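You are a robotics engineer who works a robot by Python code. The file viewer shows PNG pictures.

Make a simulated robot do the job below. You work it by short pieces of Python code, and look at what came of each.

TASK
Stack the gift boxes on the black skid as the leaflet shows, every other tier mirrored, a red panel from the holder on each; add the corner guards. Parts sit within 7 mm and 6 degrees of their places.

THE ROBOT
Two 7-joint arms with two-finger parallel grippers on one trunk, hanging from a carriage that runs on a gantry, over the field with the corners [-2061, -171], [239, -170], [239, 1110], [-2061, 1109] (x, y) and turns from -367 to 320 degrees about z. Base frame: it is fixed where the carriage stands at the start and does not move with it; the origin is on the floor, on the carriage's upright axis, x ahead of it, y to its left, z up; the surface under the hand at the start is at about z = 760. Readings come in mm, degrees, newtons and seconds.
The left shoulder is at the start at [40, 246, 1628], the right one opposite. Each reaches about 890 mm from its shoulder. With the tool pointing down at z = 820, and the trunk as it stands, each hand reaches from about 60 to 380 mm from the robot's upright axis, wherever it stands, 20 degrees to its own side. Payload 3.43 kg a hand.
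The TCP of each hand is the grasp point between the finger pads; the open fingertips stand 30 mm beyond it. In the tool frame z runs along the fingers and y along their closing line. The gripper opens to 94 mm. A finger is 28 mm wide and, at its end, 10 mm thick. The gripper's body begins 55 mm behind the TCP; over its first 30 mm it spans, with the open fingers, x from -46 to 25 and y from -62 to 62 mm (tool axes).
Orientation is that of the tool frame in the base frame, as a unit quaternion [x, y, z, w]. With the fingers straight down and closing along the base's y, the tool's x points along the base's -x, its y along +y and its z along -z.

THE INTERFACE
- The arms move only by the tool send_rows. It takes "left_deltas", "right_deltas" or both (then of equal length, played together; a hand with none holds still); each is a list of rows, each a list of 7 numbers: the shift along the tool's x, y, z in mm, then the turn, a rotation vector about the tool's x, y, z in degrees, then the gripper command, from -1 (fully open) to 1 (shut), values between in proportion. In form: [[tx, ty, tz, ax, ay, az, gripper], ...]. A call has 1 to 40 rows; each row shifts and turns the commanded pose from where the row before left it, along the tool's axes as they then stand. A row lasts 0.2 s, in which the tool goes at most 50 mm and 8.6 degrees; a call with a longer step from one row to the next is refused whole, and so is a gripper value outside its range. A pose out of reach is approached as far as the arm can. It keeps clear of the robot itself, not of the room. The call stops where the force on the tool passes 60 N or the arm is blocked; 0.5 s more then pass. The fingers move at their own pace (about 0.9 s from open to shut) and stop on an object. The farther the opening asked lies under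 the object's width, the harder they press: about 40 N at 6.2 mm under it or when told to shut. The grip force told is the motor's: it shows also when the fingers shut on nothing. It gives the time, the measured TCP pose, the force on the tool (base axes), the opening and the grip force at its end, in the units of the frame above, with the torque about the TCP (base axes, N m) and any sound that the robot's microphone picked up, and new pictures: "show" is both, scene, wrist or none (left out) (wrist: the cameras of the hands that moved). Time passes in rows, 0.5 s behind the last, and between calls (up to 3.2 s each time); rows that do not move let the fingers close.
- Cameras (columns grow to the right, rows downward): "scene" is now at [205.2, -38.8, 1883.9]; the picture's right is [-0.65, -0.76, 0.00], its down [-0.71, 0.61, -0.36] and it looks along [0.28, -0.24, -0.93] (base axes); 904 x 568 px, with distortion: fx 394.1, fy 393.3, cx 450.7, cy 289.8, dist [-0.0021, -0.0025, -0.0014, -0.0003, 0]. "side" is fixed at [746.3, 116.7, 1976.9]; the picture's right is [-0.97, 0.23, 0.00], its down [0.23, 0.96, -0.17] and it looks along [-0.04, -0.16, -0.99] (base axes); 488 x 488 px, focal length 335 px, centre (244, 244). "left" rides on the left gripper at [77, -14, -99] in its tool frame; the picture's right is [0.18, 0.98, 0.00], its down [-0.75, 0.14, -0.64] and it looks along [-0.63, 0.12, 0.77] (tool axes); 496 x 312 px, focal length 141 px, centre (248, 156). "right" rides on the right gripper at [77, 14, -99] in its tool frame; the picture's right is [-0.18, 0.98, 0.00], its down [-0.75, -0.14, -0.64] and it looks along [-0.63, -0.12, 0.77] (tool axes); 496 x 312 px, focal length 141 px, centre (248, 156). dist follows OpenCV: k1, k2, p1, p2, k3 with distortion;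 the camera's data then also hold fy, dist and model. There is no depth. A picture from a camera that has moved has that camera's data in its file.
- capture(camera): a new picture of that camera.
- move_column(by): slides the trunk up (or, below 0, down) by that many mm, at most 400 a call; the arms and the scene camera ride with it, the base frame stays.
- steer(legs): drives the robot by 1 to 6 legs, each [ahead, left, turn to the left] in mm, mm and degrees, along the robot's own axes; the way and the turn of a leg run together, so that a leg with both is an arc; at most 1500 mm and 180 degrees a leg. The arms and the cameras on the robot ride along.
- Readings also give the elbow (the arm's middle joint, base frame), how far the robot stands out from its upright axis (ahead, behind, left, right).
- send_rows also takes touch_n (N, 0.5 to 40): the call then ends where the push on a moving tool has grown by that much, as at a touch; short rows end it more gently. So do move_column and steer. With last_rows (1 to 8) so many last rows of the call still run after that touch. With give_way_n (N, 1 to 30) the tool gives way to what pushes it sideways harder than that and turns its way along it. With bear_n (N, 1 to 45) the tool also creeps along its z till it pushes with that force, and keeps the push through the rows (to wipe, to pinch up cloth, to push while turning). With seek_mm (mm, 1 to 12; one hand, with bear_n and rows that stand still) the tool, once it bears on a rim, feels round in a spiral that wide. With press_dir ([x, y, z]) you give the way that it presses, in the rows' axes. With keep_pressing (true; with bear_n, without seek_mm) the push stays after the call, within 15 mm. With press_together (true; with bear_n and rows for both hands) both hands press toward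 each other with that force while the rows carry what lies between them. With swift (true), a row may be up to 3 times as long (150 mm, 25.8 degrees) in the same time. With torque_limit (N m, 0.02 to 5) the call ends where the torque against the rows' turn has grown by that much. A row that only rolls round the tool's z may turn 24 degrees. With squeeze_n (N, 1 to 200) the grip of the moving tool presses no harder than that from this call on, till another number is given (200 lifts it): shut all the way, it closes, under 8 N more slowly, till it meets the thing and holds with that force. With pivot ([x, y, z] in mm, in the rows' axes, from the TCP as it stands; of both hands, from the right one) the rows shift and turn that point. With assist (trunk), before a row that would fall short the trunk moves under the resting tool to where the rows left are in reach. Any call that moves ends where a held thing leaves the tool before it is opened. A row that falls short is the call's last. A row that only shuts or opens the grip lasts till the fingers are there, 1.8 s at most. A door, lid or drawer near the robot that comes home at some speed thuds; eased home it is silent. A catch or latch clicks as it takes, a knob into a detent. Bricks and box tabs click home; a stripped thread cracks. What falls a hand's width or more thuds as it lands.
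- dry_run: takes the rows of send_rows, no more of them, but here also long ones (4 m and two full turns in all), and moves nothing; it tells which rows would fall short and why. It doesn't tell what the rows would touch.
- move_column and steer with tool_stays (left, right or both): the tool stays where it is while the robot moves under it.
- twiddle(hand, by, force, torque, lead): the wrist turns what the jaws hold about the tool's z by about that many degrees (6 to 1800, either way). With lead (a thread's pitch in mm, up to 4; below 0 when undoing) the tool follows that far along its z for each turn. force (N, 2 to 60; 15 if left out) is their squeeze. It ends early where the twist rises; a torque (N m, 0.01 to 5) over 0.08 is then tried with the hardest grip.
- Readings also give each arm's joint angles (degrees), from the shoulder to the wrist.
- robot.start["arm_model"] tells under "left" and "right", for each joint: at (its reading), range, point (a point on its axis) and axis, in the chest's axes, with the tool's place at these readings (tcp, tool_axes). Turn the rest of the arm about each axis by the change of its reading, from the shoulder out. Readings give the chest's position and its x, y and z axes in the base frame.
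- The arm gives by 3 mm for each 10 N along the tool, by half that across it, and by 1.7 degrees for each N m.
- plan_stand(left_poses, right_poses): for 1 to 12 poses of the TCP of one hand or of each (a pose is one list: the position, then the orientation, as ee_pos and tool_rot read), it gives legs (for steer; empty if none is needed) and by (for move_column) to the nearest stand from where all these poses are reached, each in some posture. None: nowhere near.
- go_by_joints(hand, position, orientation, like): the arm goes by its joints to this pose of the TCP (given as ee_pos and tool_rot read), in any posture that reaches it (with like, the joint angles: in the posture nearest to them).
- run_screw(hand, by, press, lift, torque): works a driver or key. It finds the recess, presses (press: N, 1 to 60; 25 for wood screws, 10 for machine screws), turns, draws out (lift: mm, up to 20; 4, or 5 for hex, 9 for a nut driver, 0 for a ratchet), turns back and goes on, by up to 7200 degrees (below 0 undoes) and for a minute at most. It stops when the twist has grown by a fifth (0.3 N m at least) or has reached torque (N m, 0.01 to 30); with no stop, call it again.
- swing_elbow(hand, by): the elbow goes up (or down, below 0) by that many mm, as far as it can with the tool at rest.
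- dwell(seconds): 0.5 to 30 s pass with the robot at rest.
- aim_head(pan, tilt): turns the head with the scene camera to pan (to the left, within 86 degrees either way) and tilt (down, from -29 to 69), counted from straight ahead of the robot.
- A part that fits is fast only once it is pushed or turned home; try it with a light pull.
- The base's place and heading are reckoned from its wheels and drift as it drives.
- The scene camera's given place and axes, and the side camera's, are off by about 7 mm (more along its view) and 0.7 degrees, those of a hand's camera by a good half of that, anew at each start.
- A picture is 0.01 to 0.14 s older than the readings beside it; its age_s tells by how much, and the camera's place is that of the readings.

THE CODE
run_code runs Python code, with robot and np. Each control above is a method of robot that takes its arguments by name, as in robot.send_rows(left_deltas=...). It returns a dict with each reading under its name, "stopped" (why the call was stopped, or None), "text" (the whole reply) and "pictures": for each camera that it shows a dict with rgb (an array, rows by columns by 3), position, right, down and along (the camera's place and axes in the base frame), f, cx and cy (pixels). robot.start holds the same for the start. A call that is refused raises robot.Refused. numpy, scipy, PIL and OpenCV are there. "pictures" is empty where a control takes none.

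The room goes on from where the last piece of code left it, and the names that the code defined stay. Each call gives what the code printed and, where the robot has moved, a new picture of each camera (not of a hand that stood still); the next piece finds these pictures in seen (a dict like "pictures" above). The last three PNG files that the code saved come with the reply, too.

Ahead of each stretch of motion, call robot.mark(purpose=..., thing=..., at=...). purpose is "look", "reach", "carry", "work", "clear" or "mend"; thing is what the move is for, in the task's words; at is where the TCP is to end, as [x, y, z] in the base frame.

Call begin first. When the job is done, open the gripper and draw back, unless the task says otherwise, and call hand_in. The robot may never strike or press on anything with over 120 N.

Request:
begin()

```text
The code runs in /workdir/runs/start0.
time_s: 0.0
left_ee_pos: [463.0, 16.8, 1068.9]
left_tool_rot: [-0.001, 1.0, 0.0, -0.001]
left_ft_force: [-0.3, -0.5, 0.2]
left_ft_torque: [0.0, 0.01, 0.0]
left_width: 94.1
left_gripper_force: 0.0
left_joint angles: [14.1, -7.1, -27.0, 71.0, -4.5, -86.8, 32.4]
left_elbow: [147.0, 190.6, 1308.9]
right_ee_pos: [310.3, -239.9, 1153.0]
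right_tool_rot: [0.0, 1.0, 0.0, -0.001]
right_ft_force: [0.7, -0.9, -0.4]
right_ft_torque: [-0.04, -0.01, 0.01]
right_width: 93.8
right_gripper_force: 0.0
right_joint angles: [-20.5, 1.8, -2.7, 122.3, 3.6, -101.7, -0.4]
right_elbow: [-50.9, -253.0, 1300.2]
trunk travel left (down, up): [-781.0, 0.0]
robot x, y, heading: [-3.0, -0.8, -0.3]
stands out: [516.0, 111.0, 310.0, 308.0]
chest position: [0.6, -0.3, 1628.2]
chest axes: [[1.0, 0.0, 0.0], [0.0, 1.0, 0.0], [0.0, 0.0, 1.0]]
head pan, tilt: [-40.6, 68.8]
at 0 s; pictures: scene, right, left, side
```

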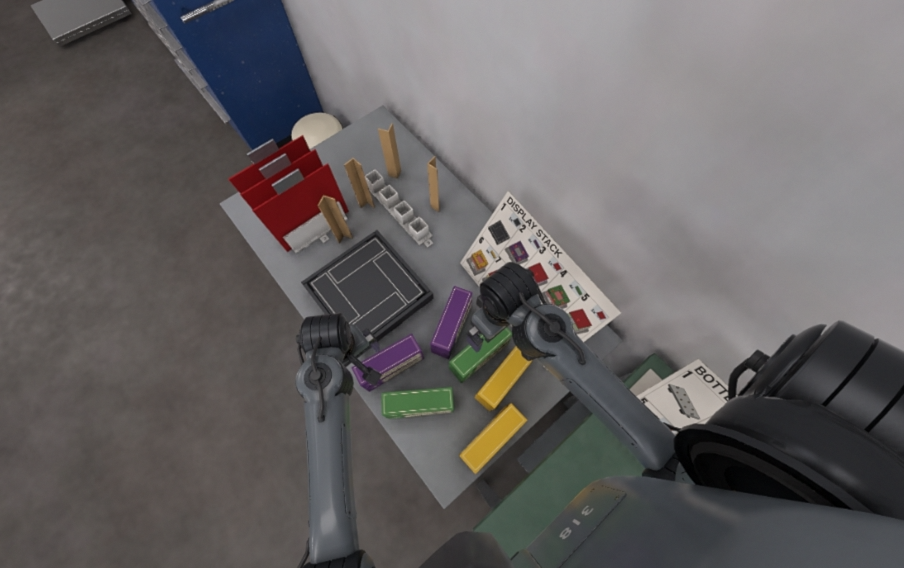

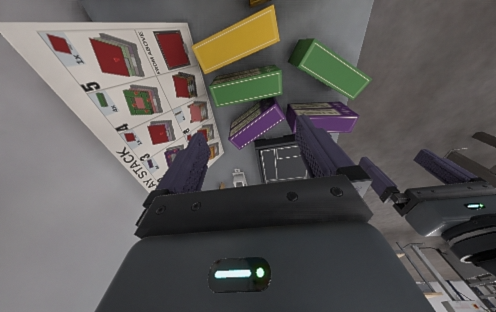

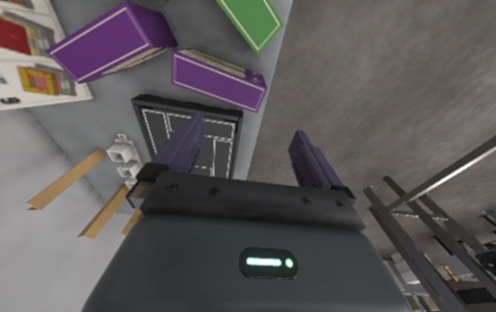

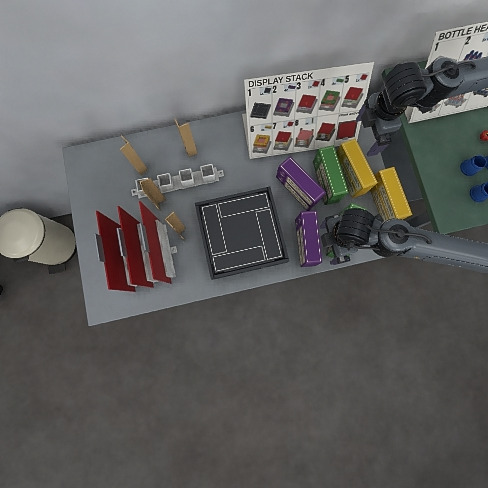

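```python
from PIL import Image
import cv2, os, json
print(robot.start.keys())
P=robot.start['pictures']
for k,v in P.items():
    print(k,{a:(b if a!='rgb' else b.shape) for a,b in v.items()})
def crop(pic,x0,y0,x1,y1,s,name):
    im=Image.fromarray(pic['rgb'] if isinstance(pic,dict) else pic).crop((x0,y0,x1,y1))
    im=im.resize((int((x1-x0)*s),int((y1-y0)*s)),Image.LANCZOS); im.save(name); return im
crop(P['side'],235,55,385,165,8,'a.png')
crop(P['scene'],200,90,640,520,3,'b.png')
crop(P['right'],0,0,250,220,5,'c.png')
print(robot.start['arm_model'])
print([m for m in dir(robot) if not m.startswith('_')])
```

```text
dict_keys(['stopped', 'text', 'time_s', 'left_ee_pos', 'left_tool_rot', 'left_ft_force', 'left_ft_torque', 'left_width', 'left_gripper_force', 'left_joint angles', 'left_elbow', 'right_ee_pos', 'right_tool_rot', 'right_ft_force', 'right_ft_torque', 'right_width', 'right_gripper_force', 'right_joint angles', 'right_elbow', 'trunk travel left (down, up)', 'robot x, y, heading', 'stands out', 'chest position', 'chest axes', 'head pan, tilt', 'pictures', 'arm_model'])
scene {'position': array([ 205.2,  -38.8, 1883.9]), 'right': array([-0.6509, -0.7592,  0.    ]), 'down': array([-0.7076,  0.6066, -0.3624]), 'along': array([ 0.2751, -0.2358, -0.932 ]), 'f': 394.1, 'cx': 450.7, 'cy': 289.8, 'fy': 393.3, 'dist': array([-0.0021, -0.0025, -0.0014, -0.0003,  0.    ]), 'model': 'radial', 'age_s': 0.083, 'rgb': (568, 904, 3)}
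right {'position': array([ 232. , -227.8, 1252.5]), 'right': array([1.850e-01, 9.827e-01, 2.000e-04]), 'down': array([ 0.7552, -0.1423,  0.6398]), 'along': array([ 0.6289, -0.1182, -0.7685]), 'f': 140.8, 'cx': 248.0, 'cy': 156.0, 'age_s': 0.112, 'rgb': (312, 496, 3)}
left {'position': array([ 385. ,    3.5, 1167.4]), 'right': array([-0.185 ,  0.9828, -0.001 ]), 'down': array([0.7528, 0.1423, 0.6427]), 'along': array([ 0.6317,  0.1181, -0.7661]), 'f': 140.8, 'cx': 248.0, 'cy': 156.0, 'age_s': 0.083, 'rgb': (312, 496, 3)}
side {'position': array([ 746.3,  116.7, 1976.9]), 'right': array([-0.9727,  0.232 ,  0.    ]), 'down': array([ 0.2286,  0.9587, -0.1693]), 'along': array([-0.0393, -0.1646, -0.9856]), 'f': 334.6, 'cx': 244.0, 'cy': 244.0, 'age_s': 0.099, 'rgb': (488, 488, 3)}
{'left': {'at': [14.13, -7.07, -27.01, 70.99, -4.53, -86.75, 32.38], 'range': [[-66.0, 170.0], [-23.0, 147.0], [-147.0, 147.0], [2.0, 144.0], [-84.0, 84.0], [-115.0, 115.0], [-172.0, 172.0]], 'point': [[40.0, 173.2, 0.0], [40.0, 246.2, 0.0], [64.6, 233.7, -97.8], [148.7, 190.4, -317.5], [397.1, 59.4, -364.8], [463.0, 17.6, -369.2], [463.0, 17.6, -424.2]], 'axis': [[0.0, -1.0, 0.0], [0.9697, 0.0, 0.2442], [-0.2423, 0.1232, 0.9624], [-0.4672, -0.8842, -0.0045], [0.0479, -0.0304, 0.9984], [-0.5354, -0.8446, 0.0], [0.0001, 0.0, 1.0]], 'slides': [False, False, False, False, False, False, False], 'tcp': [463.0, 17.6, -559.2], 'tool_axes': [[-1.0, -0.0001, 0.0001], [-0.0001, 1.0, 0.0], [-0.0001, 0.0, -1.0]]}, 'right': {'at': [-20.55, 1.8, -2.68, 122.32, 3.63, -101.74, -0.43], 'range': [[-66.0, 170.0], [-23.0, 147.0], [-147.0, 147.0], [2.0, 144.0], [-84.0, 84.0], [-115.0, 115.0], [-172.0, 172.0]], 'point': [[40.0, -173.2, 0.0], [40.0, -246.2, 0.0], [4.3, -249.4, -95.1], [-49.6, -255.3, -328.1], [233.4, -239.5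, -301.2], [310.0, -240.0, -285.3], [310.0, -240.0, -340.3]], 'axis': [[0.0, -1.0, 0.0], [-0.9364, 0.0, 0.351], [-0.3508, -0.0313, -0.9359], [0.0547, -0.9984, 0.0129], [0.2035, -0.0015, -0.9791], [-0.0073, -1.0, 0.0], [0.0, 0.0, -1.0]], 'slides': [False, False, False, False, False, False, False], 'tcp': [310.0, -240.0, -475.3], 'tool_axes': [[-1.0, -0.0001, 0.0], [-0.0001, 1.0, 0.0], [0.0, 0.0, -1.0]]}}
['Refused', 'start']
at 0 s; pictures: a.png, b.png, c.png
```

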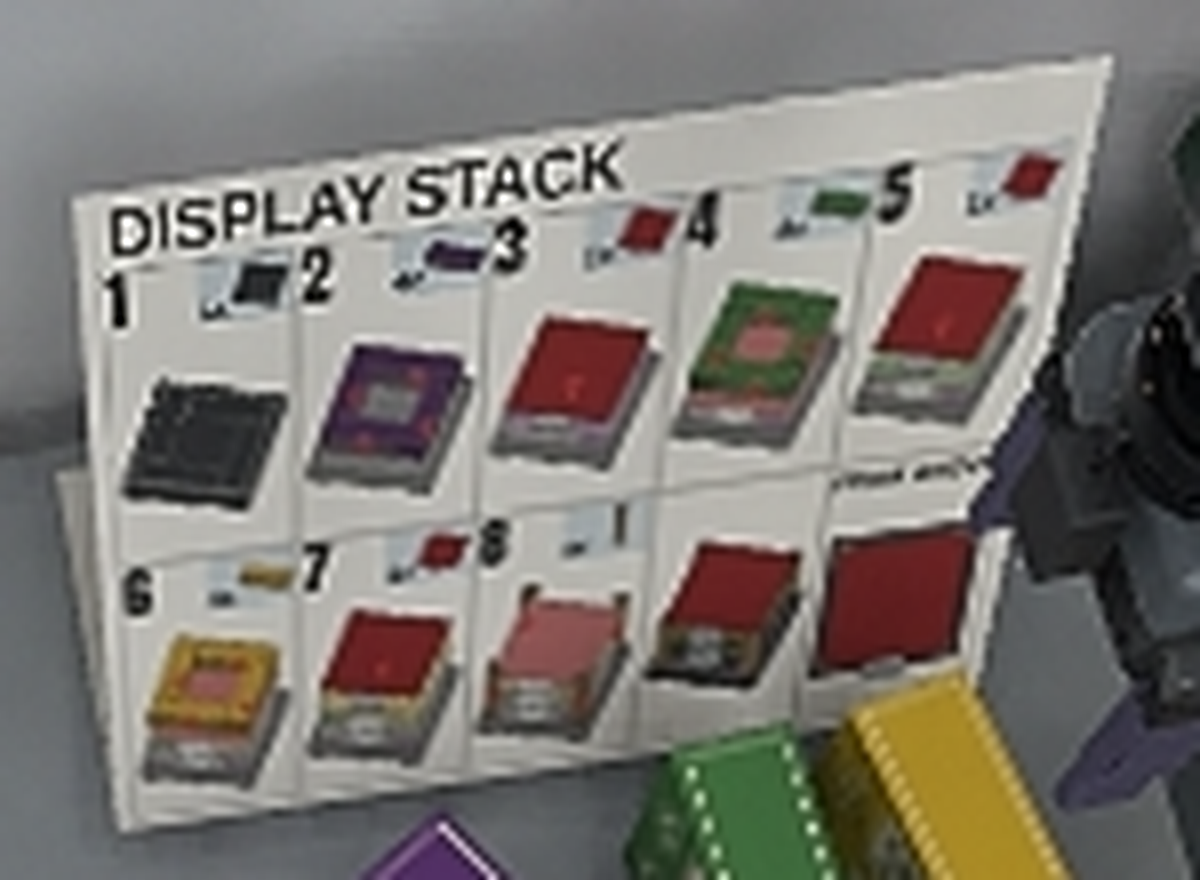

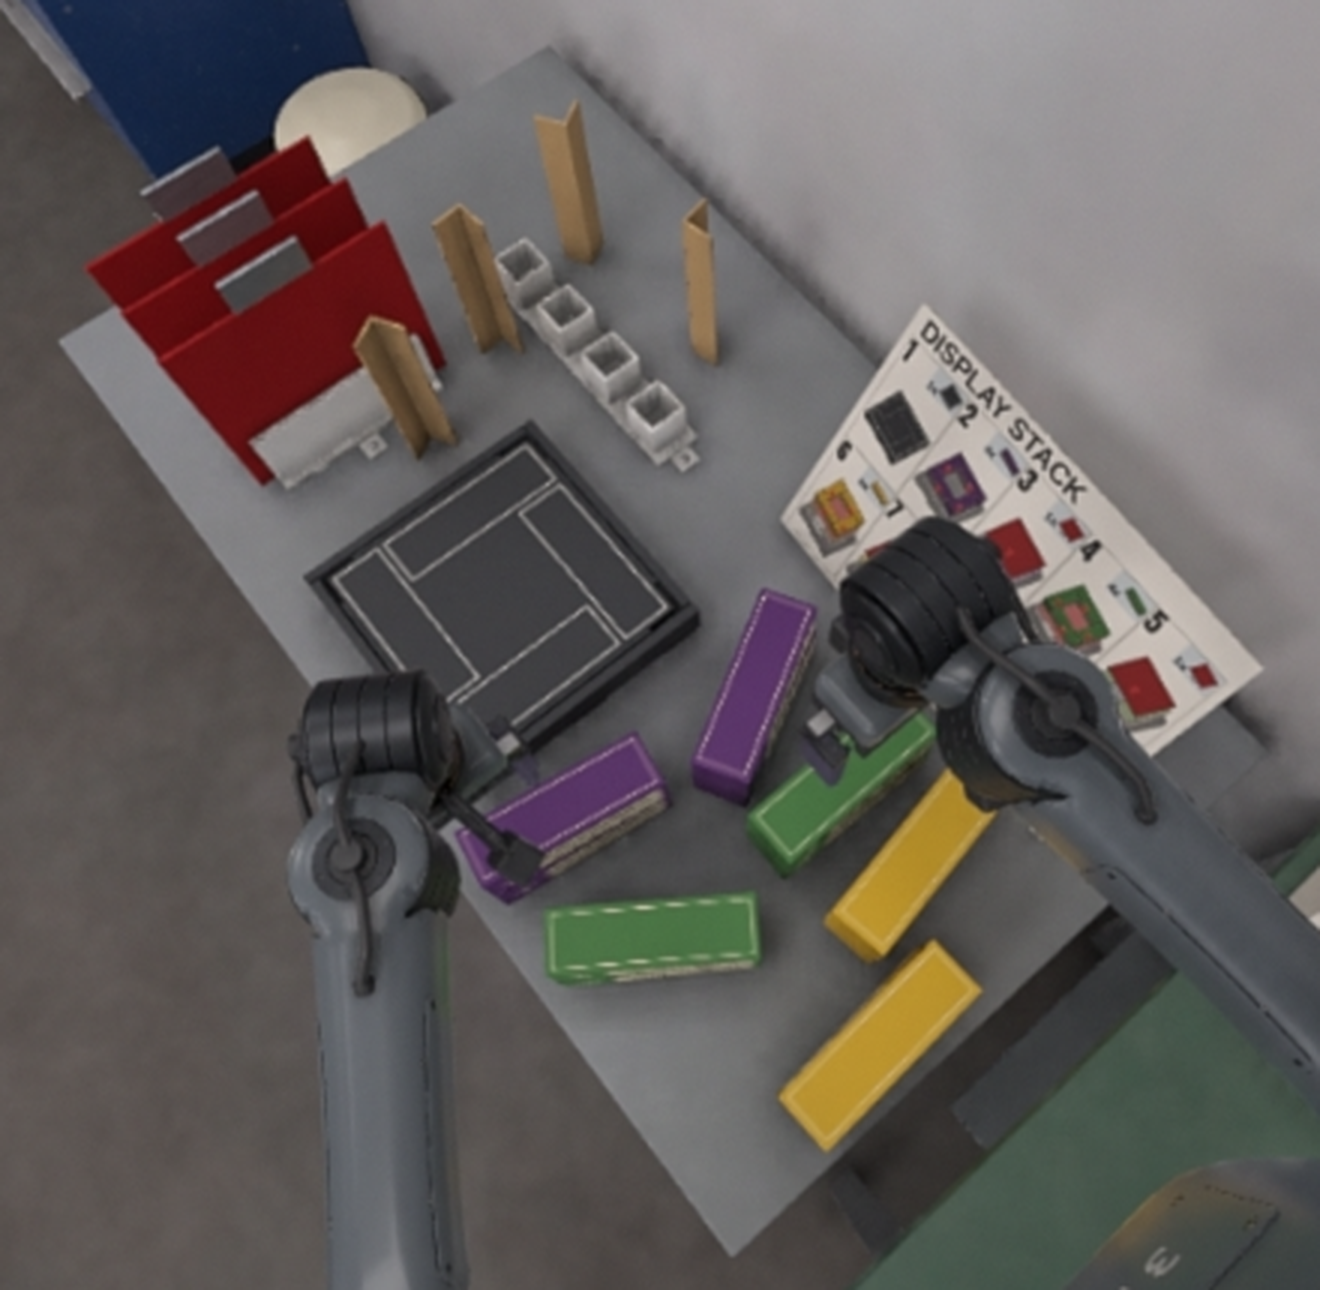

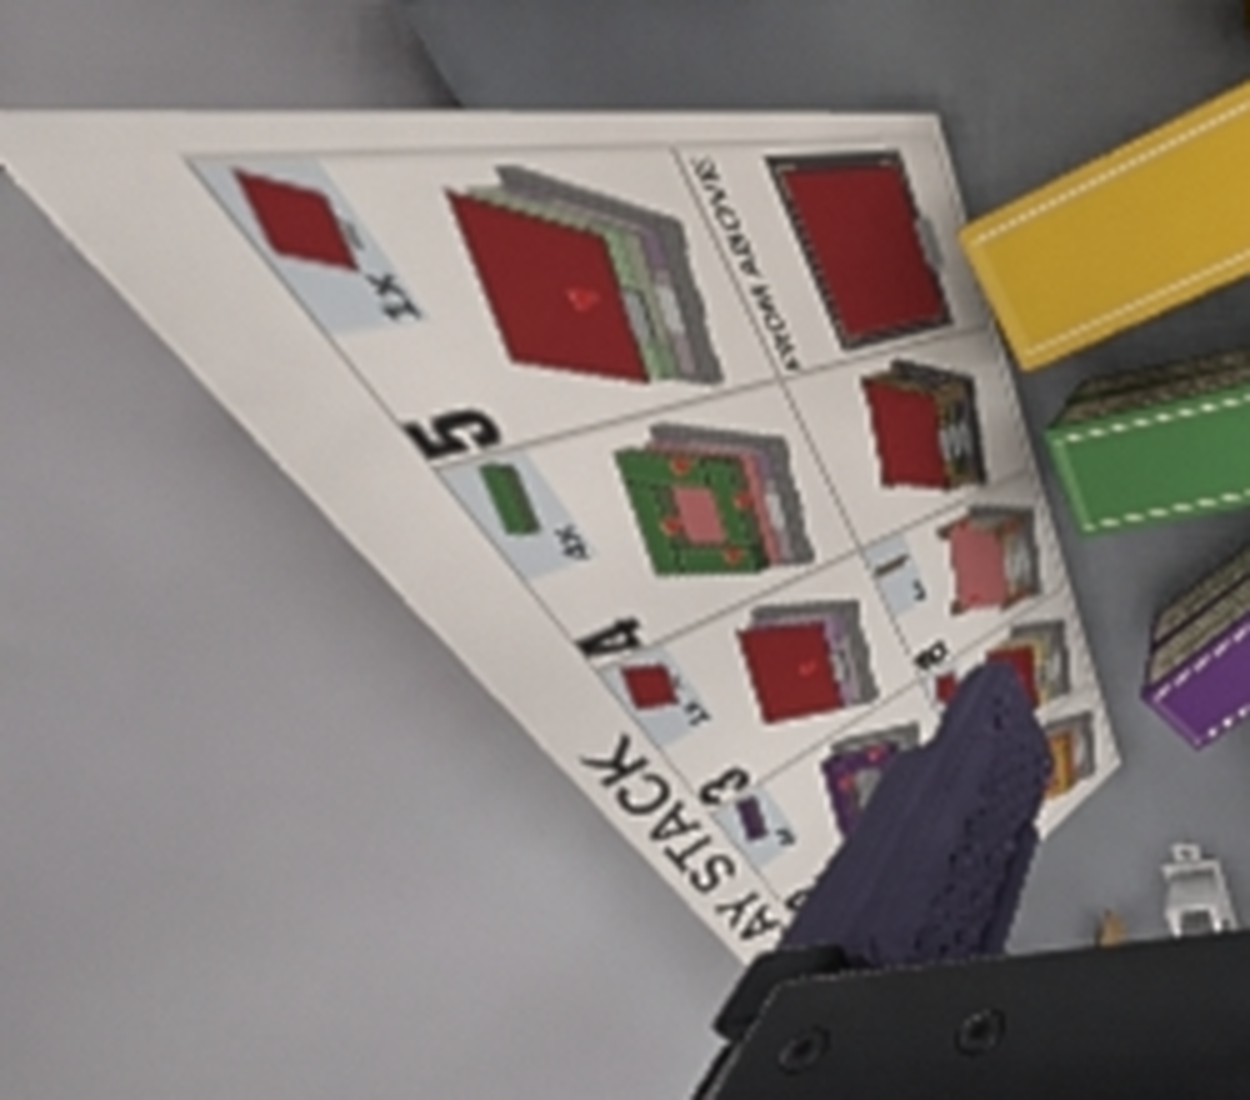

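```python
from scipy.spatial.transform import Rotation as Rot
from PIL import ImageDraw
def camR(c):
    R=np.array([c['right'],c['down'],c['along']],float)
    U,S,Vt=np.linalg.svd(R); return U@Vt
def proj(c,X):
    X=np.atleast_2d(np.asarray(X,float)); q=(X-np.asarray(c['position']))@camR(c).T
    x=q[:,0]/q[:,2]; y=q[:,1]/q[:,2]
    if 'dist' in c:
        k1,k2,p1,p2,k3=c['dist']; r2=x*x+y*y; g=1+k1*r2+k2*r2**2+k3*r2**3
        x,y=x*g+2*p1*x*y+p2*(r2+2*x*x), y*g+p1*(r2+2*y*y)+2*p2*x*y
    return np.c_[c['f']*x+c['cx'],c.get('fy',c['f'])*y+c['cy']]
def ray(c,uv):
    uv=np.atleast_2d(np.asarray(uv,float))
    x=(uv[:,0]-c['cx'])/c['f']; y=(uv[:,1]-c['cy'])/c.get('fy',c['f'])
    if 'dist' in c:
        k1,k2,p1,p2,k3=c['dist']; x0,y0=x.copy(),y.copy()
        for _ in range(10):
            r2=x*x+y*y; g=1+k1*r2+k2*r2**2+k3*r2**3
            x,y=(x0-2*p1*x*y-p2*(r2+2*x*x))/g,(y0-p1*(r2+2*y*y)-2*p2*x*y)/g
    d=np.c_[x,y,np.ones_like(x)]@camR(c); return d/np.linalg.norm(d,axis=1)[:,None]
def onz(c,uv,z):
    d=ray(c,uv); p=np.asarray(c['position'],float); t=(z-p[2])/d[:,2]; return p+d*t[:,None]
def tri(obs):
    A=np.zeros((3,3));b=np.zeros(3)
    for c,uv in obs:
        d=ray(c,uv)[0];M=np.eye(3)-np.outer(d,d);A+=M;b+=M@np.asarray(c['position'],float)
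    X=np.linalg.solve(A,b)
    return X,[np.round(proj(c,X)[0]-np.array(uv),2) for c,uv in obs]
def zoom(pic,x0,y0,x1,y1,s,name=None,step=10,pts=None,lines=None,gain=1.0):
    # pixel coordinates: continuous, pixel i covers [i,i+1)
    a=pic['rgb']
    if gain!=1.0: a=np.clip(255*(a/255.)**(1/gain),0,255).astype(np.uint8)
    im=Image.fromarray(a).crop((x0,y0,x1,y1)).resize((int((x1-x0)*s),int((y1-y0)*s)),Image.BICUBIC)
    d=ImageDraw.Draw(im)
    if step:
        for x in range((x0//step+1)*step,x1,step):
            d.line([((x-x0)*s,0),((x-x0)*s,8)],fill=(0,255,255)); d.text(((x-x0)*s+2,8),str(x),fill=(0,255,255))
        for y in range((y0//step+1)*step,y1,step):
            d.line([(0,(y-y0)*s),(8,(y-y0)*s)],fill=(0,255,255)); d.text((10,(y-y0)*s-5),str(y),fill=(0,255,255))
    if pts is not None:
        for u,v in pts:
            X,Y=(u-x0)*s,(v-y0)*s; d.ellipse([X-2,Y-2,X+2,Y+2],fill=(255,0,255))
    if lines is not None:
        for L in lines:
            d.line([((u-x0)*s,(v-y0)*s) for u,v in L],fill=(0,255,255),width=1)
    if name: im.save(name)
    return im
P0=P
zoom(P['side'],55,100,260,335,6,'a.png')
zoom(P['side'],185,125,425,295,6,'b.png')
zoom(P['left'],0,0,310,250,4,'c.png')
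```

```text
at 0 s; pictures: a.png, b.png, c.png
```

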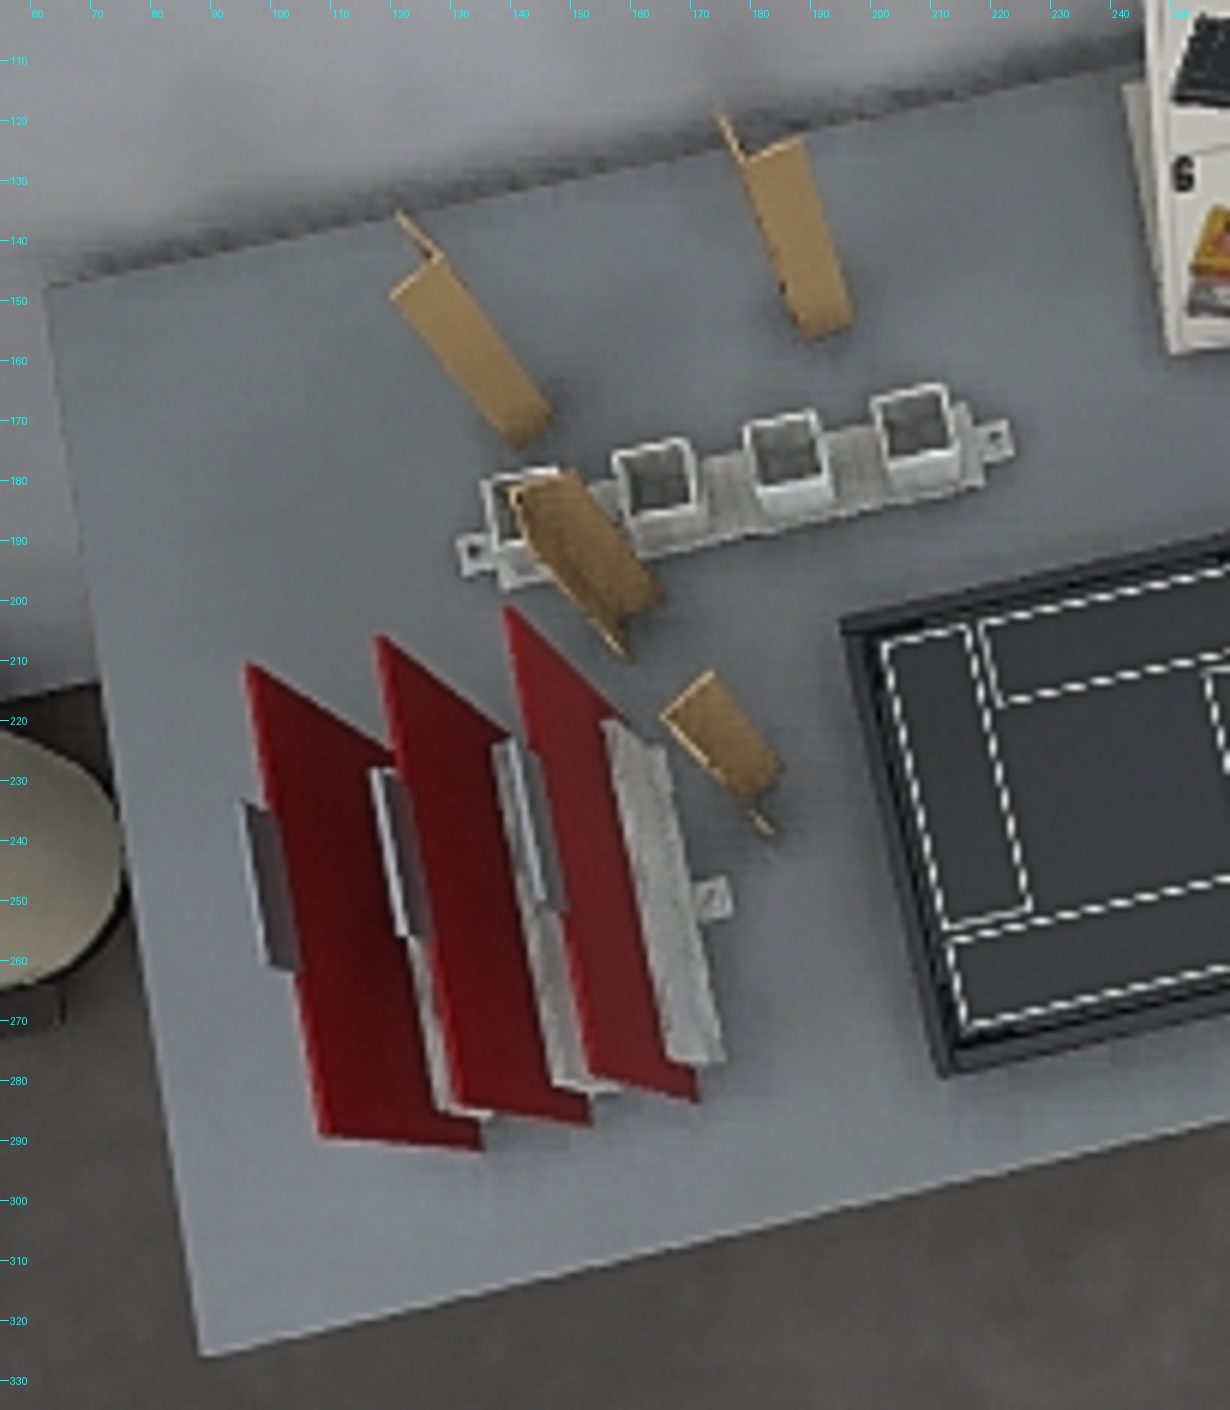

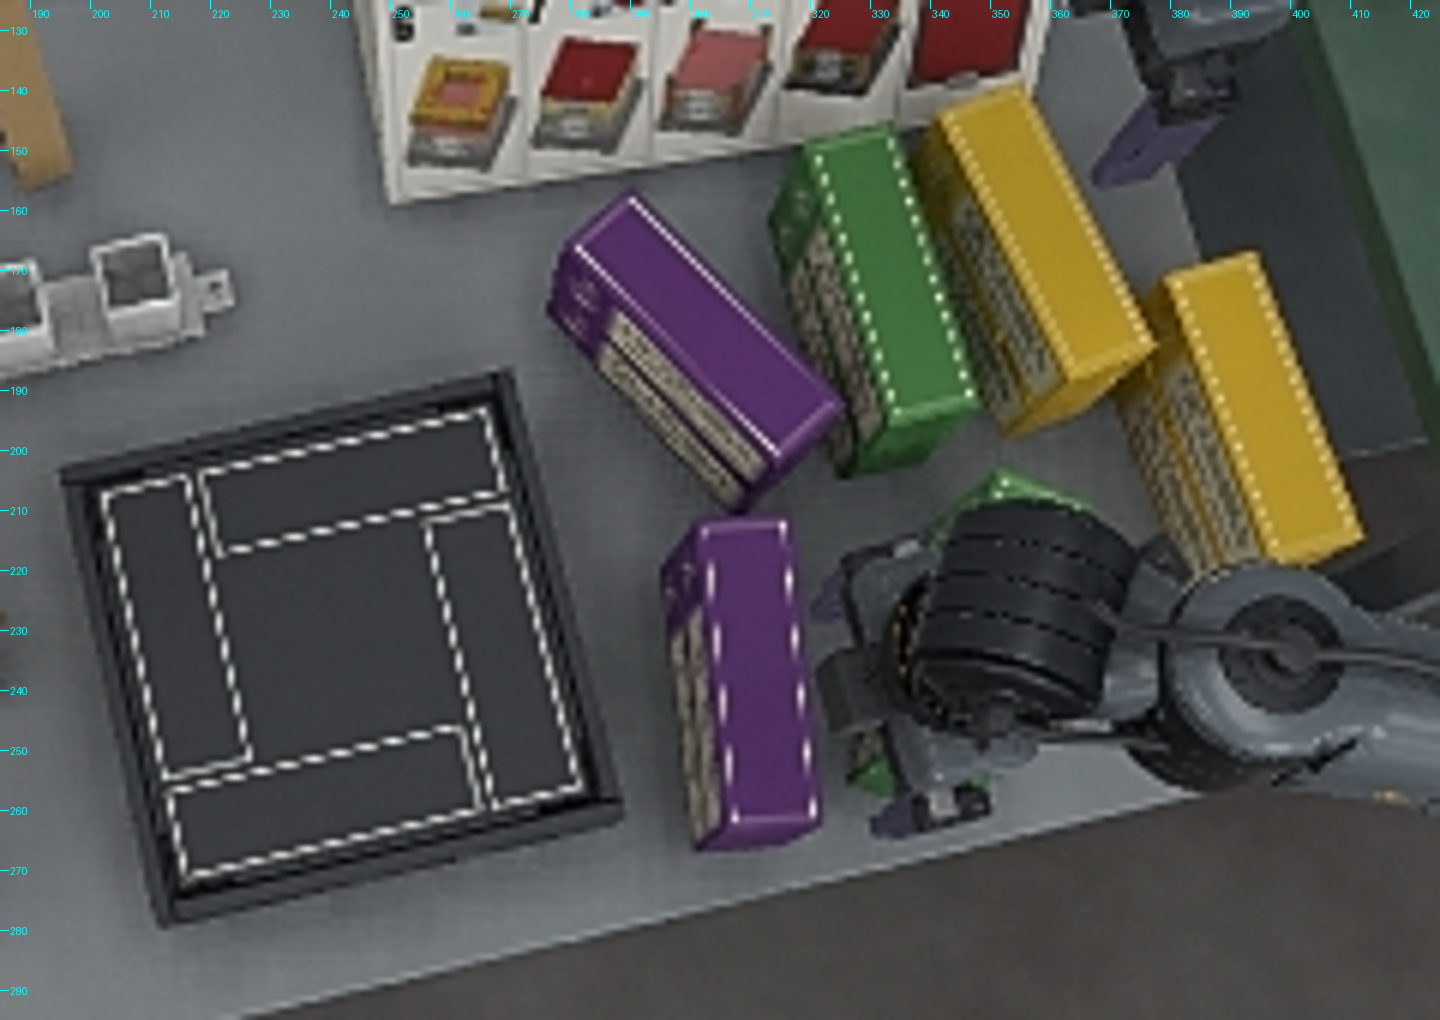

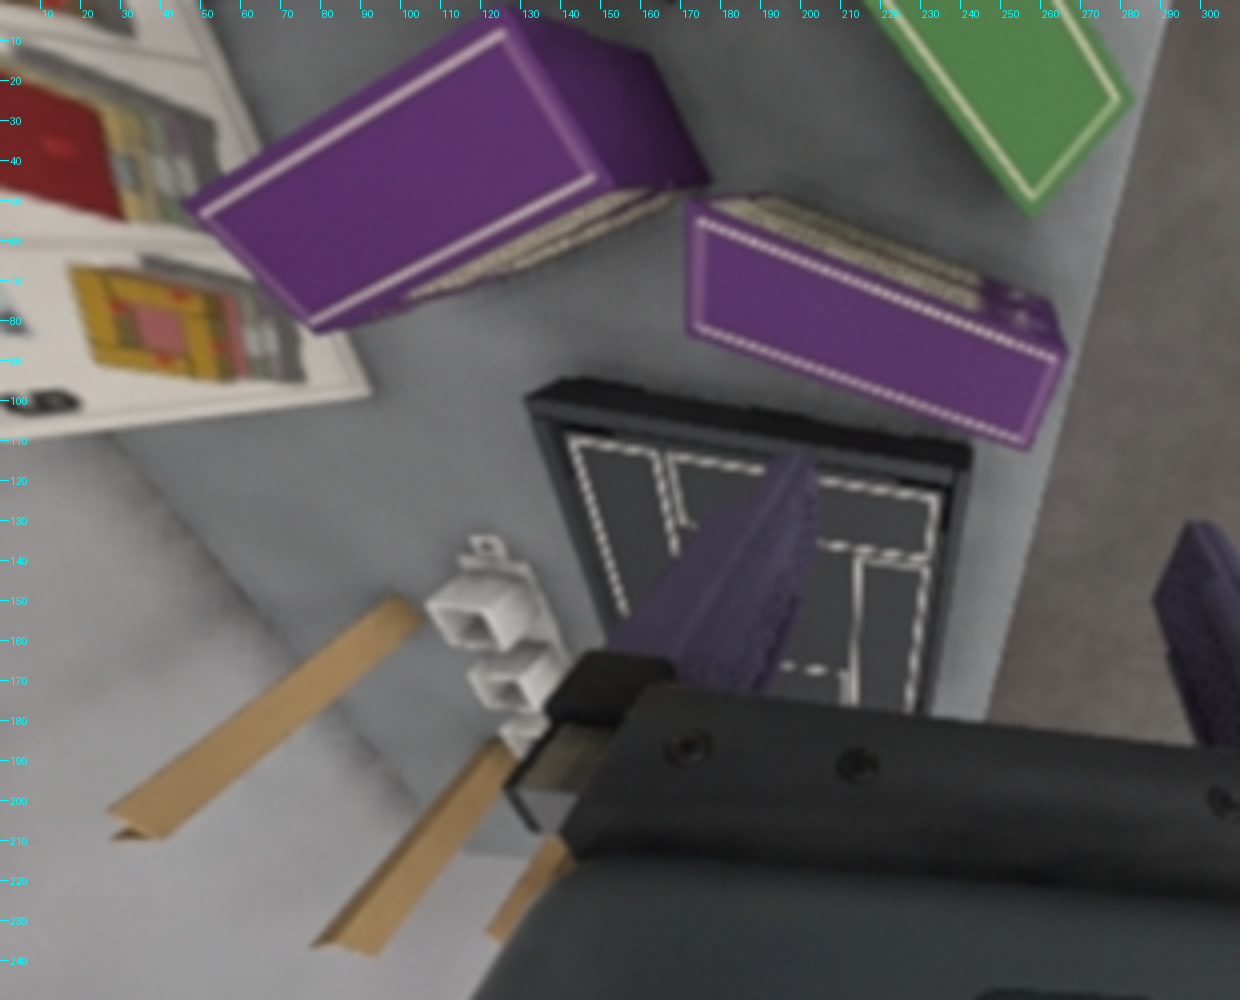

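```python
zoom(P['scene'],210,100,450,290,6,'a.png')
zoom(P['scene'],290,220,490,400,7,'b.png',gain=1.4)
zoom(P['scene'],345,275,565,515,6,'c.png')
```

```text
at 0 s; pictures: a.png, b.png, c.png
```

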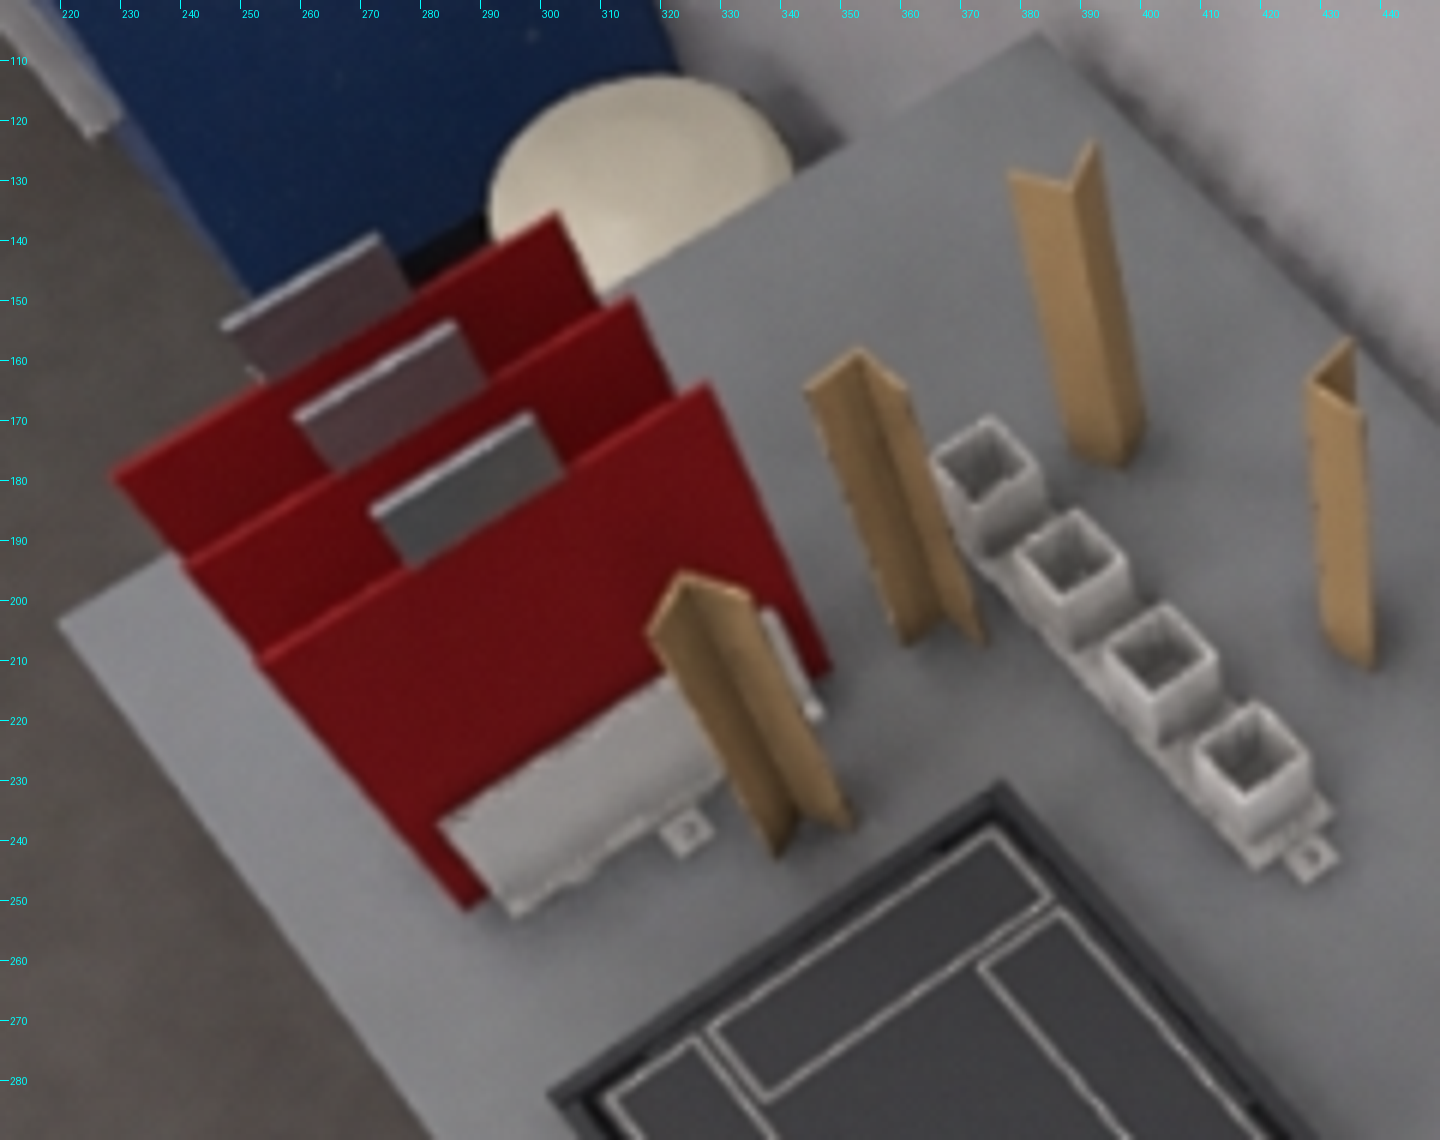

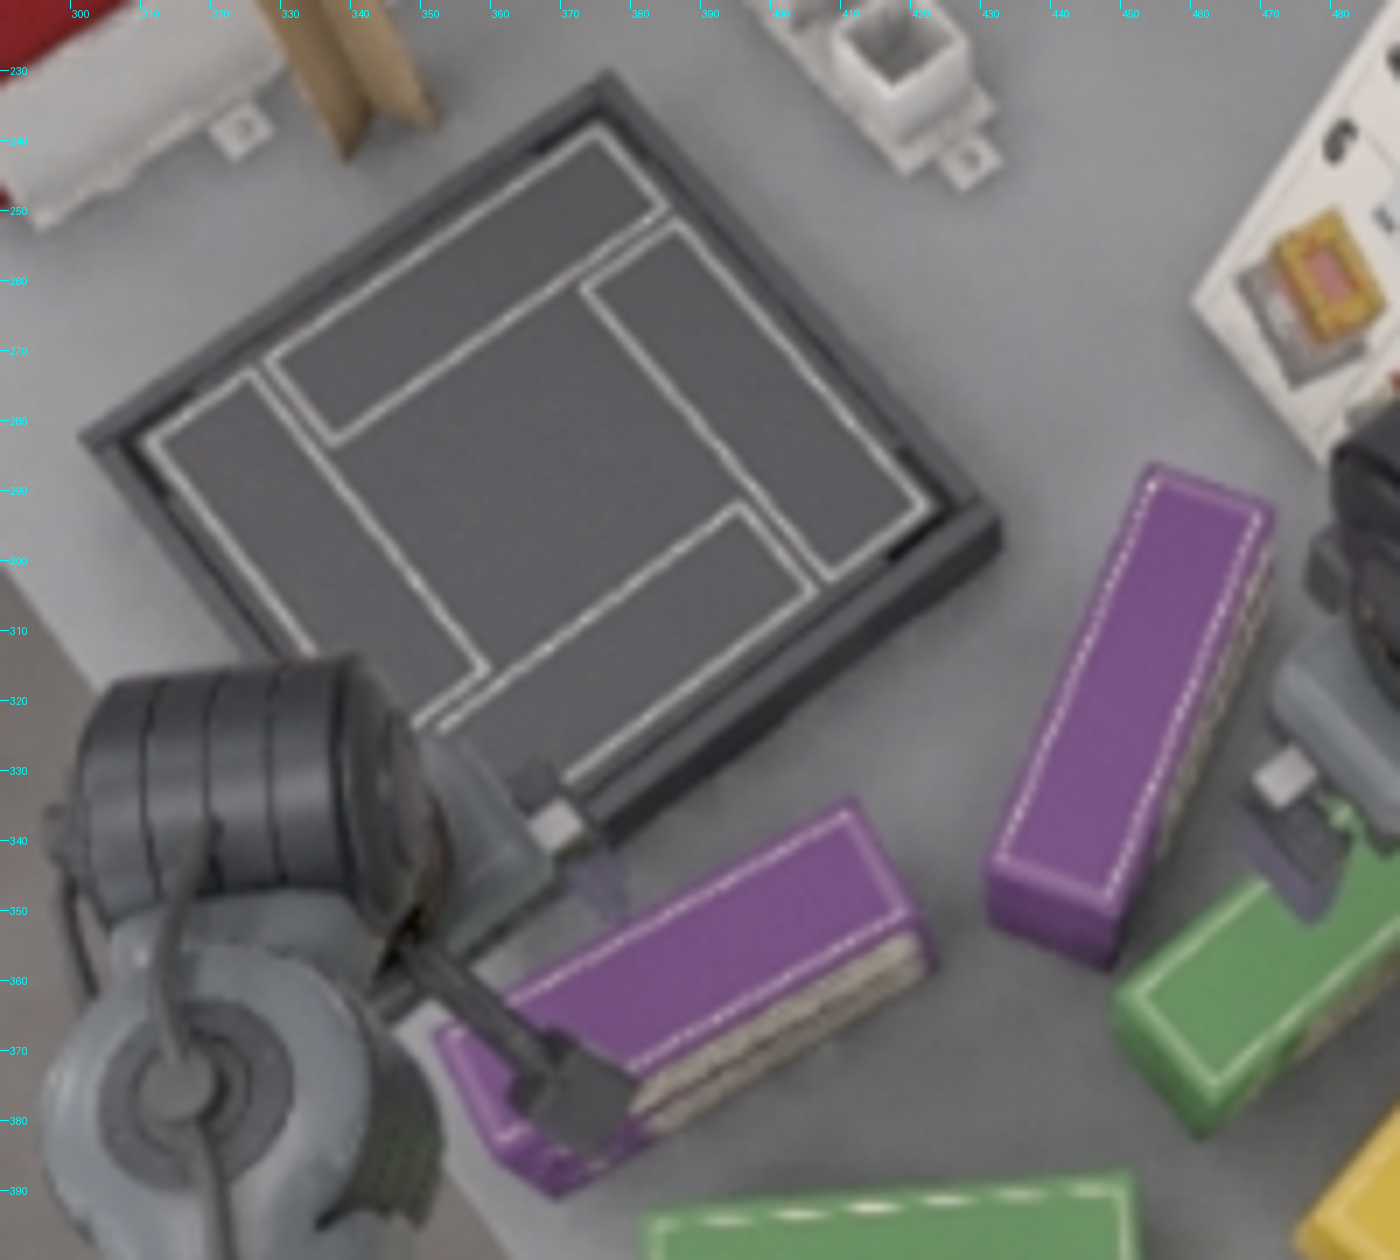

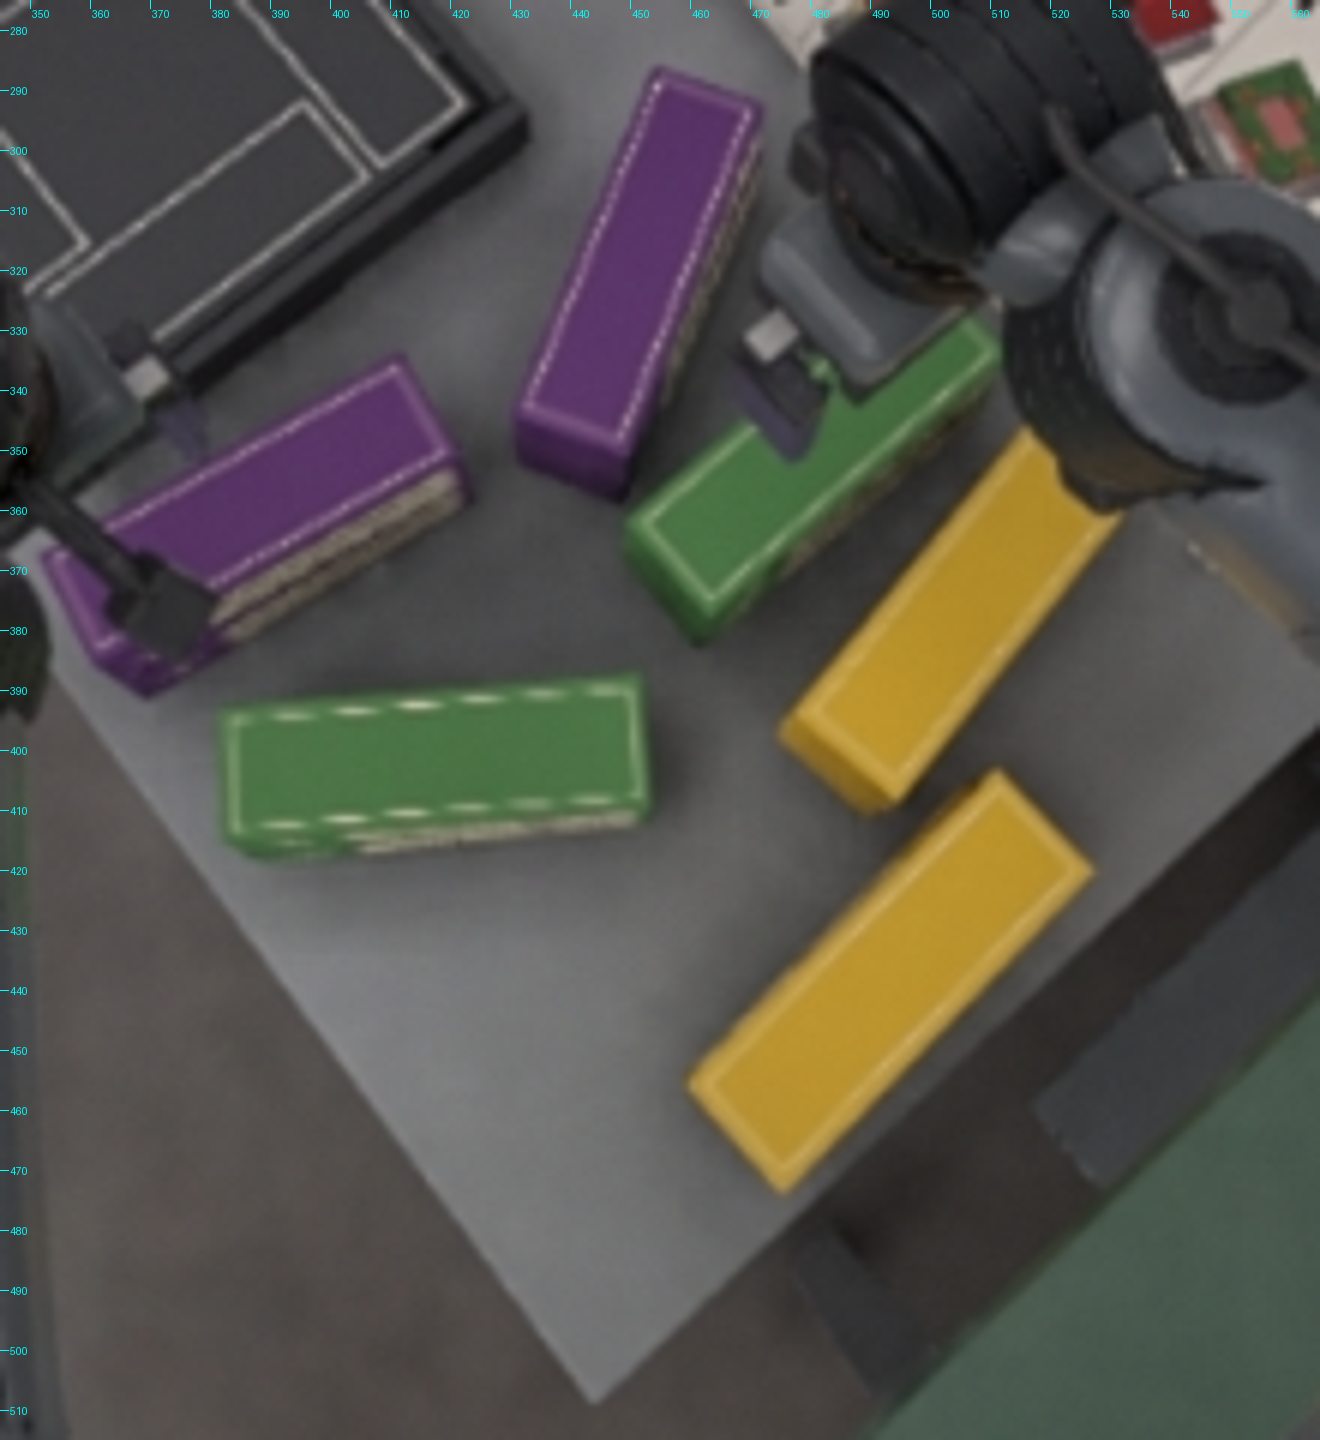

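```python
zoom(P['right'],170,0,390,200,6,'a.png',gain=1.2)
S,D,L_,R_=P['scene'],P['side'],P['left'],P['right']
def zp(x0,y0,s,X,Y): return (x0+X/s,y0+Y/s)
sa=lambda X,Y: zp(210,100,6,X,Y)
sb=lambda X,Y: zp(290,220,7,X,Y)
sc=lambda X,Y: zp(345,275,6,X,Y)
da=lambda X,Y: zp(55,100,6,X,Y)
db=lambda X,Y: zp(185,125,6,X,Y)
lc=lambda X,Y: zp(0,0,4,X,Y)
pts={
'tabFL':[(S,sa(58,622)),(D,da(202,1357))],
'tabFR':[(S,sa(1043,33)),(D,da(44,287))],
'sk_FR':[(S,sb(598,128)),(D,db(102,494))],
'sk_FL':[(S,sb(147,441)),(D,db(187,879))],
'sk_NR':[(S,sb(928,504)),(D,db(488,410)),(L_,lc(571,439))],
'sk_NL':[(D,db(582,786)),(L_,lc(937,497))],
'rimFR':[(S,sb(607,68)),(D,db(60,468))],
'rimFL':[(S,sb(77,437)),(D,db(160,927))],
'p1a':[(S,sc(659,80)),(D,db(577,246)),(L_,lc(313,323))],
'p1b':[(S,sc(751,112)),(D,db(632,198)),(L_,lc(203,213))],
'p1c':[(S,sc(622,441)),(D,db(838,404)),(L_,lc(504,32))],
'p1d':[(S,sc(526,407)),(D,db(778,454)),(L_,lc(595,177))],
'g1':[(S,sa(1071,190)),(D,da(441,257))],
'g2':[(S,sa(1310,380)),(D,da(746,162))],
'g3':[(S,sa(857,350)),(D,da(512,490))],
'g4':[(S,sa(683,574)),(D,da(662,716))],
'pan1R':[(S,sa(708,382)),(D,da(505,605))],
'pan1L':[(S,sa(254,660)),(D,da(590,1072))],
'pan2R':[(S,sa(632,296)),(D,da(376,635))],
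'pan2L':[(S,sa(183,566)),(D,da(456,1103))],
'pan3R':[(S,sa(557,210)),(D,da(247,661))],
'pan3L':[(S,sa(108,475)),(D,da(322,1137))],
'tab1R':[(S,sa(531,415)),(D,da(512,738))],
'tab1L':[(S,sa(371,513)),(D,da(546,905))],
'tab2R':[(S,sa(455,324)),(D,da(374,768))],
'tab2L':[(S,sa(294,418)),(D,da(403,936))],
'tab3R':[(S,sa(378,236)),(D,da(240,800))],
'tab3L':[(S,sa(221,327)),(D,da(264,967))],
'pan1bL':[(S,sa(466,911)),(D,da(700,1104))],
'screw':[(S,sa(1311,857)),(D,da(996,439)),(L_,lc(487,547))],
'leafBL':[(S,sb(1190,302)),(D,db(390,205)),(L_,lc(372,393))],
}
for k,o in pts.items():
    X,e=tri(o); print(k,X.round(1),[list(a) for a in e])
```

```text
tabFL [1327.8   69.1  703.1] [[np.float64(-0.35), np.float64(0.41)], [np.float64(-0.23), np.float64(-0.45)]]
tabFR [1322.1 -651.3  698.2] [[np.float64(0.48), np.float64(-0.95)], [np.float64(0.56), np.float64(0.95)]]
sk_FR [ 817.4 -251.3  783.6] [[np.float64(0.13), np.float64(-0.19)], [np.float64(0.09), np.float64(0.17)]]
sk_FL [818.7 -10.1 786.4] [[np.float64(-0.34), np.float64(0.43)], [np.float64(-0.21), np.float64(-0.4)]]
sk_NR [ 576.2 -243.8  803.4] [[np.float64(-1.1), np.float64(-0.62)], [np.float64(0.04), np.float64(-0.19)], [np.float64(-0.41), np.float64(-1.33)]]
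sk_NL [578.2  -3.4 801.9] [[np.float64(0.31), np.float64(0.79)], [np.float64(-1.06), np.float64(-0.0)]]
rimFR [ 838.9 -272.9  784.9] [[np.float64(0.16), np.float64(-0.24)], [np.float64(0.11), np.float64(0.23)]]
rimFL [840.8  12.7 784.1] [[np.float64(-0.55), np.float64(0.68)], [np.float64(-0.34), np.float64(-0.65)]]
p1a [ 507.6 -310.9  860. ] [[np.float64(-0.63), np.float64(-1.4)], [np.float64(0.51), np.float64(-0.08)], [np.float64(0.61), np.float64(-1.33)]]
p1b [ 467.9 -333.1  859.5] [[np.float64(-0.61), np.float64(-1.43)], [np.float64(0.61), np.float64(-0.24)], [np.float64(1.31), np.float64(-1.15)]]
p1c [ 385.2 -184.8  858.1] [[np.float64(-0.37), np.float64(0.16)], [np.float64(0.01), np.float64(-0.6)], [np.float64(0.91), np.float64(0.3)]]
p1d [ 425.7 -164.1  853.7] [[np.float64(-0.11), np.float64(-0.15)], [np.float64(0.15), np.float64(-0.4)], [np.float64(0.95), np.float64(0.33)]]
g1 [ 996.7 -470.8  945.1] [[np.float64(0.4), np.float64(-0.74)], [np.float64(0.36), np.float64(0.72)]]
g2 [ 822.  -483.5  952.5] [[np.float64(0.34), np.float64(-0.57)], [np.float64(0.24), np.float64(0.56)]]
g3 [ 982.5 -329.   948. ] [[np.float64(0.31), np.float64(-0.53)], [np.float64(0.26), np.float64(0.51)]]
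g4 [ 928.8 -189.9  947.9] [[np.float64(-0.02), np.float64(0.03)], [np.float64(-0.02), np.float64(-0.03)]]
pan1R [ 991.2 -256.9  974.3] [[np.float64(0.35), np.float64(-0.58)], [np.float64(0.29), np.float64(0.56)]]
pan1L [994.4 -12.7 974.8] [[np.float64(-0.33), np.float64(0.41)], [np.float64(-0.22), np.float64(-0.42)]]
pan2R [1060.2 -258.3  970.6] [[np.float64(0.27), np.float64(-0.45)], [np.float64(0.24), np.float64(0.44)]]
pan2L [1063.4  -13.6  970.3] [[np.float64(-0.32), np.float64(0.4)], [np.float64(-0.22), np.float64(-0.41)]]
pan3R [1126.9 -259.4  971.9] [[np.float64(0.28), np.float64(-0.48)], [np.float64(0.27), np.float64(0.48)]]
pan3L [1131.5  -12.5  969.4] [[np.float64(-0.28), np.float64(0.36)], [np.float64(-0.2), np.float64(-0.38)]]
tab1R [ 990.1 -175.  1016.8] [[np.float64(0.09), np.float64(-0.13)], [np.float64(0.07), np.float64(0.13)]]
tab1L [ 989.4  -91.3 1017.9] [[np.float64(-0.33), np.float64(0.45)], [np.float64(-0.23), np.float64(-0.45)]]
tab2R [1060.  -177.1 1012.2] [[np.float64(0.11), np.float64(-0.17)], [np.float64(0.09), np.float64(0.17)]]
tab2L [1060.6  -92.8 1013.1] [[np.float64(-0.18), np.float64(0.25)], [np.float64(-0.13), np.float64(-0.25)]]
tab3R [1126.7 -176.8 1012.1] [[np.float64(0.05), np.float64(-0.08)], [np.float64(0.05), np.float64(0.08)]]
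tab3L [1129.6  -94.  1010.2] [[np.float64(-0.14), np.float64(0.2)], [np.float64(-0.11), np.float64(-0.2)]]
pan1bL [993.4 -10.5 727.9] [[np.float64(-0.57), np.float64(0.7)], [np.float64(-0.36), np.float64(-0.7)]]
screw [ 717.6 -377.4  751.3] [[np.float64(-1.4), np.float64(-1.59)], [np.float64(0.52), np.float64(0.1)], [np.float64(-0.43), np.float64(-1.5)]]
leafBL [ 595.  -408.6  750. ] [[np.float64(-0.78), np.float64(-1.39)], [np.float64(0.5), np.float64(-0.12)], [np.float64(0.39), np.float64(-1.13)]]
at 0 s; pictures: a.png
```

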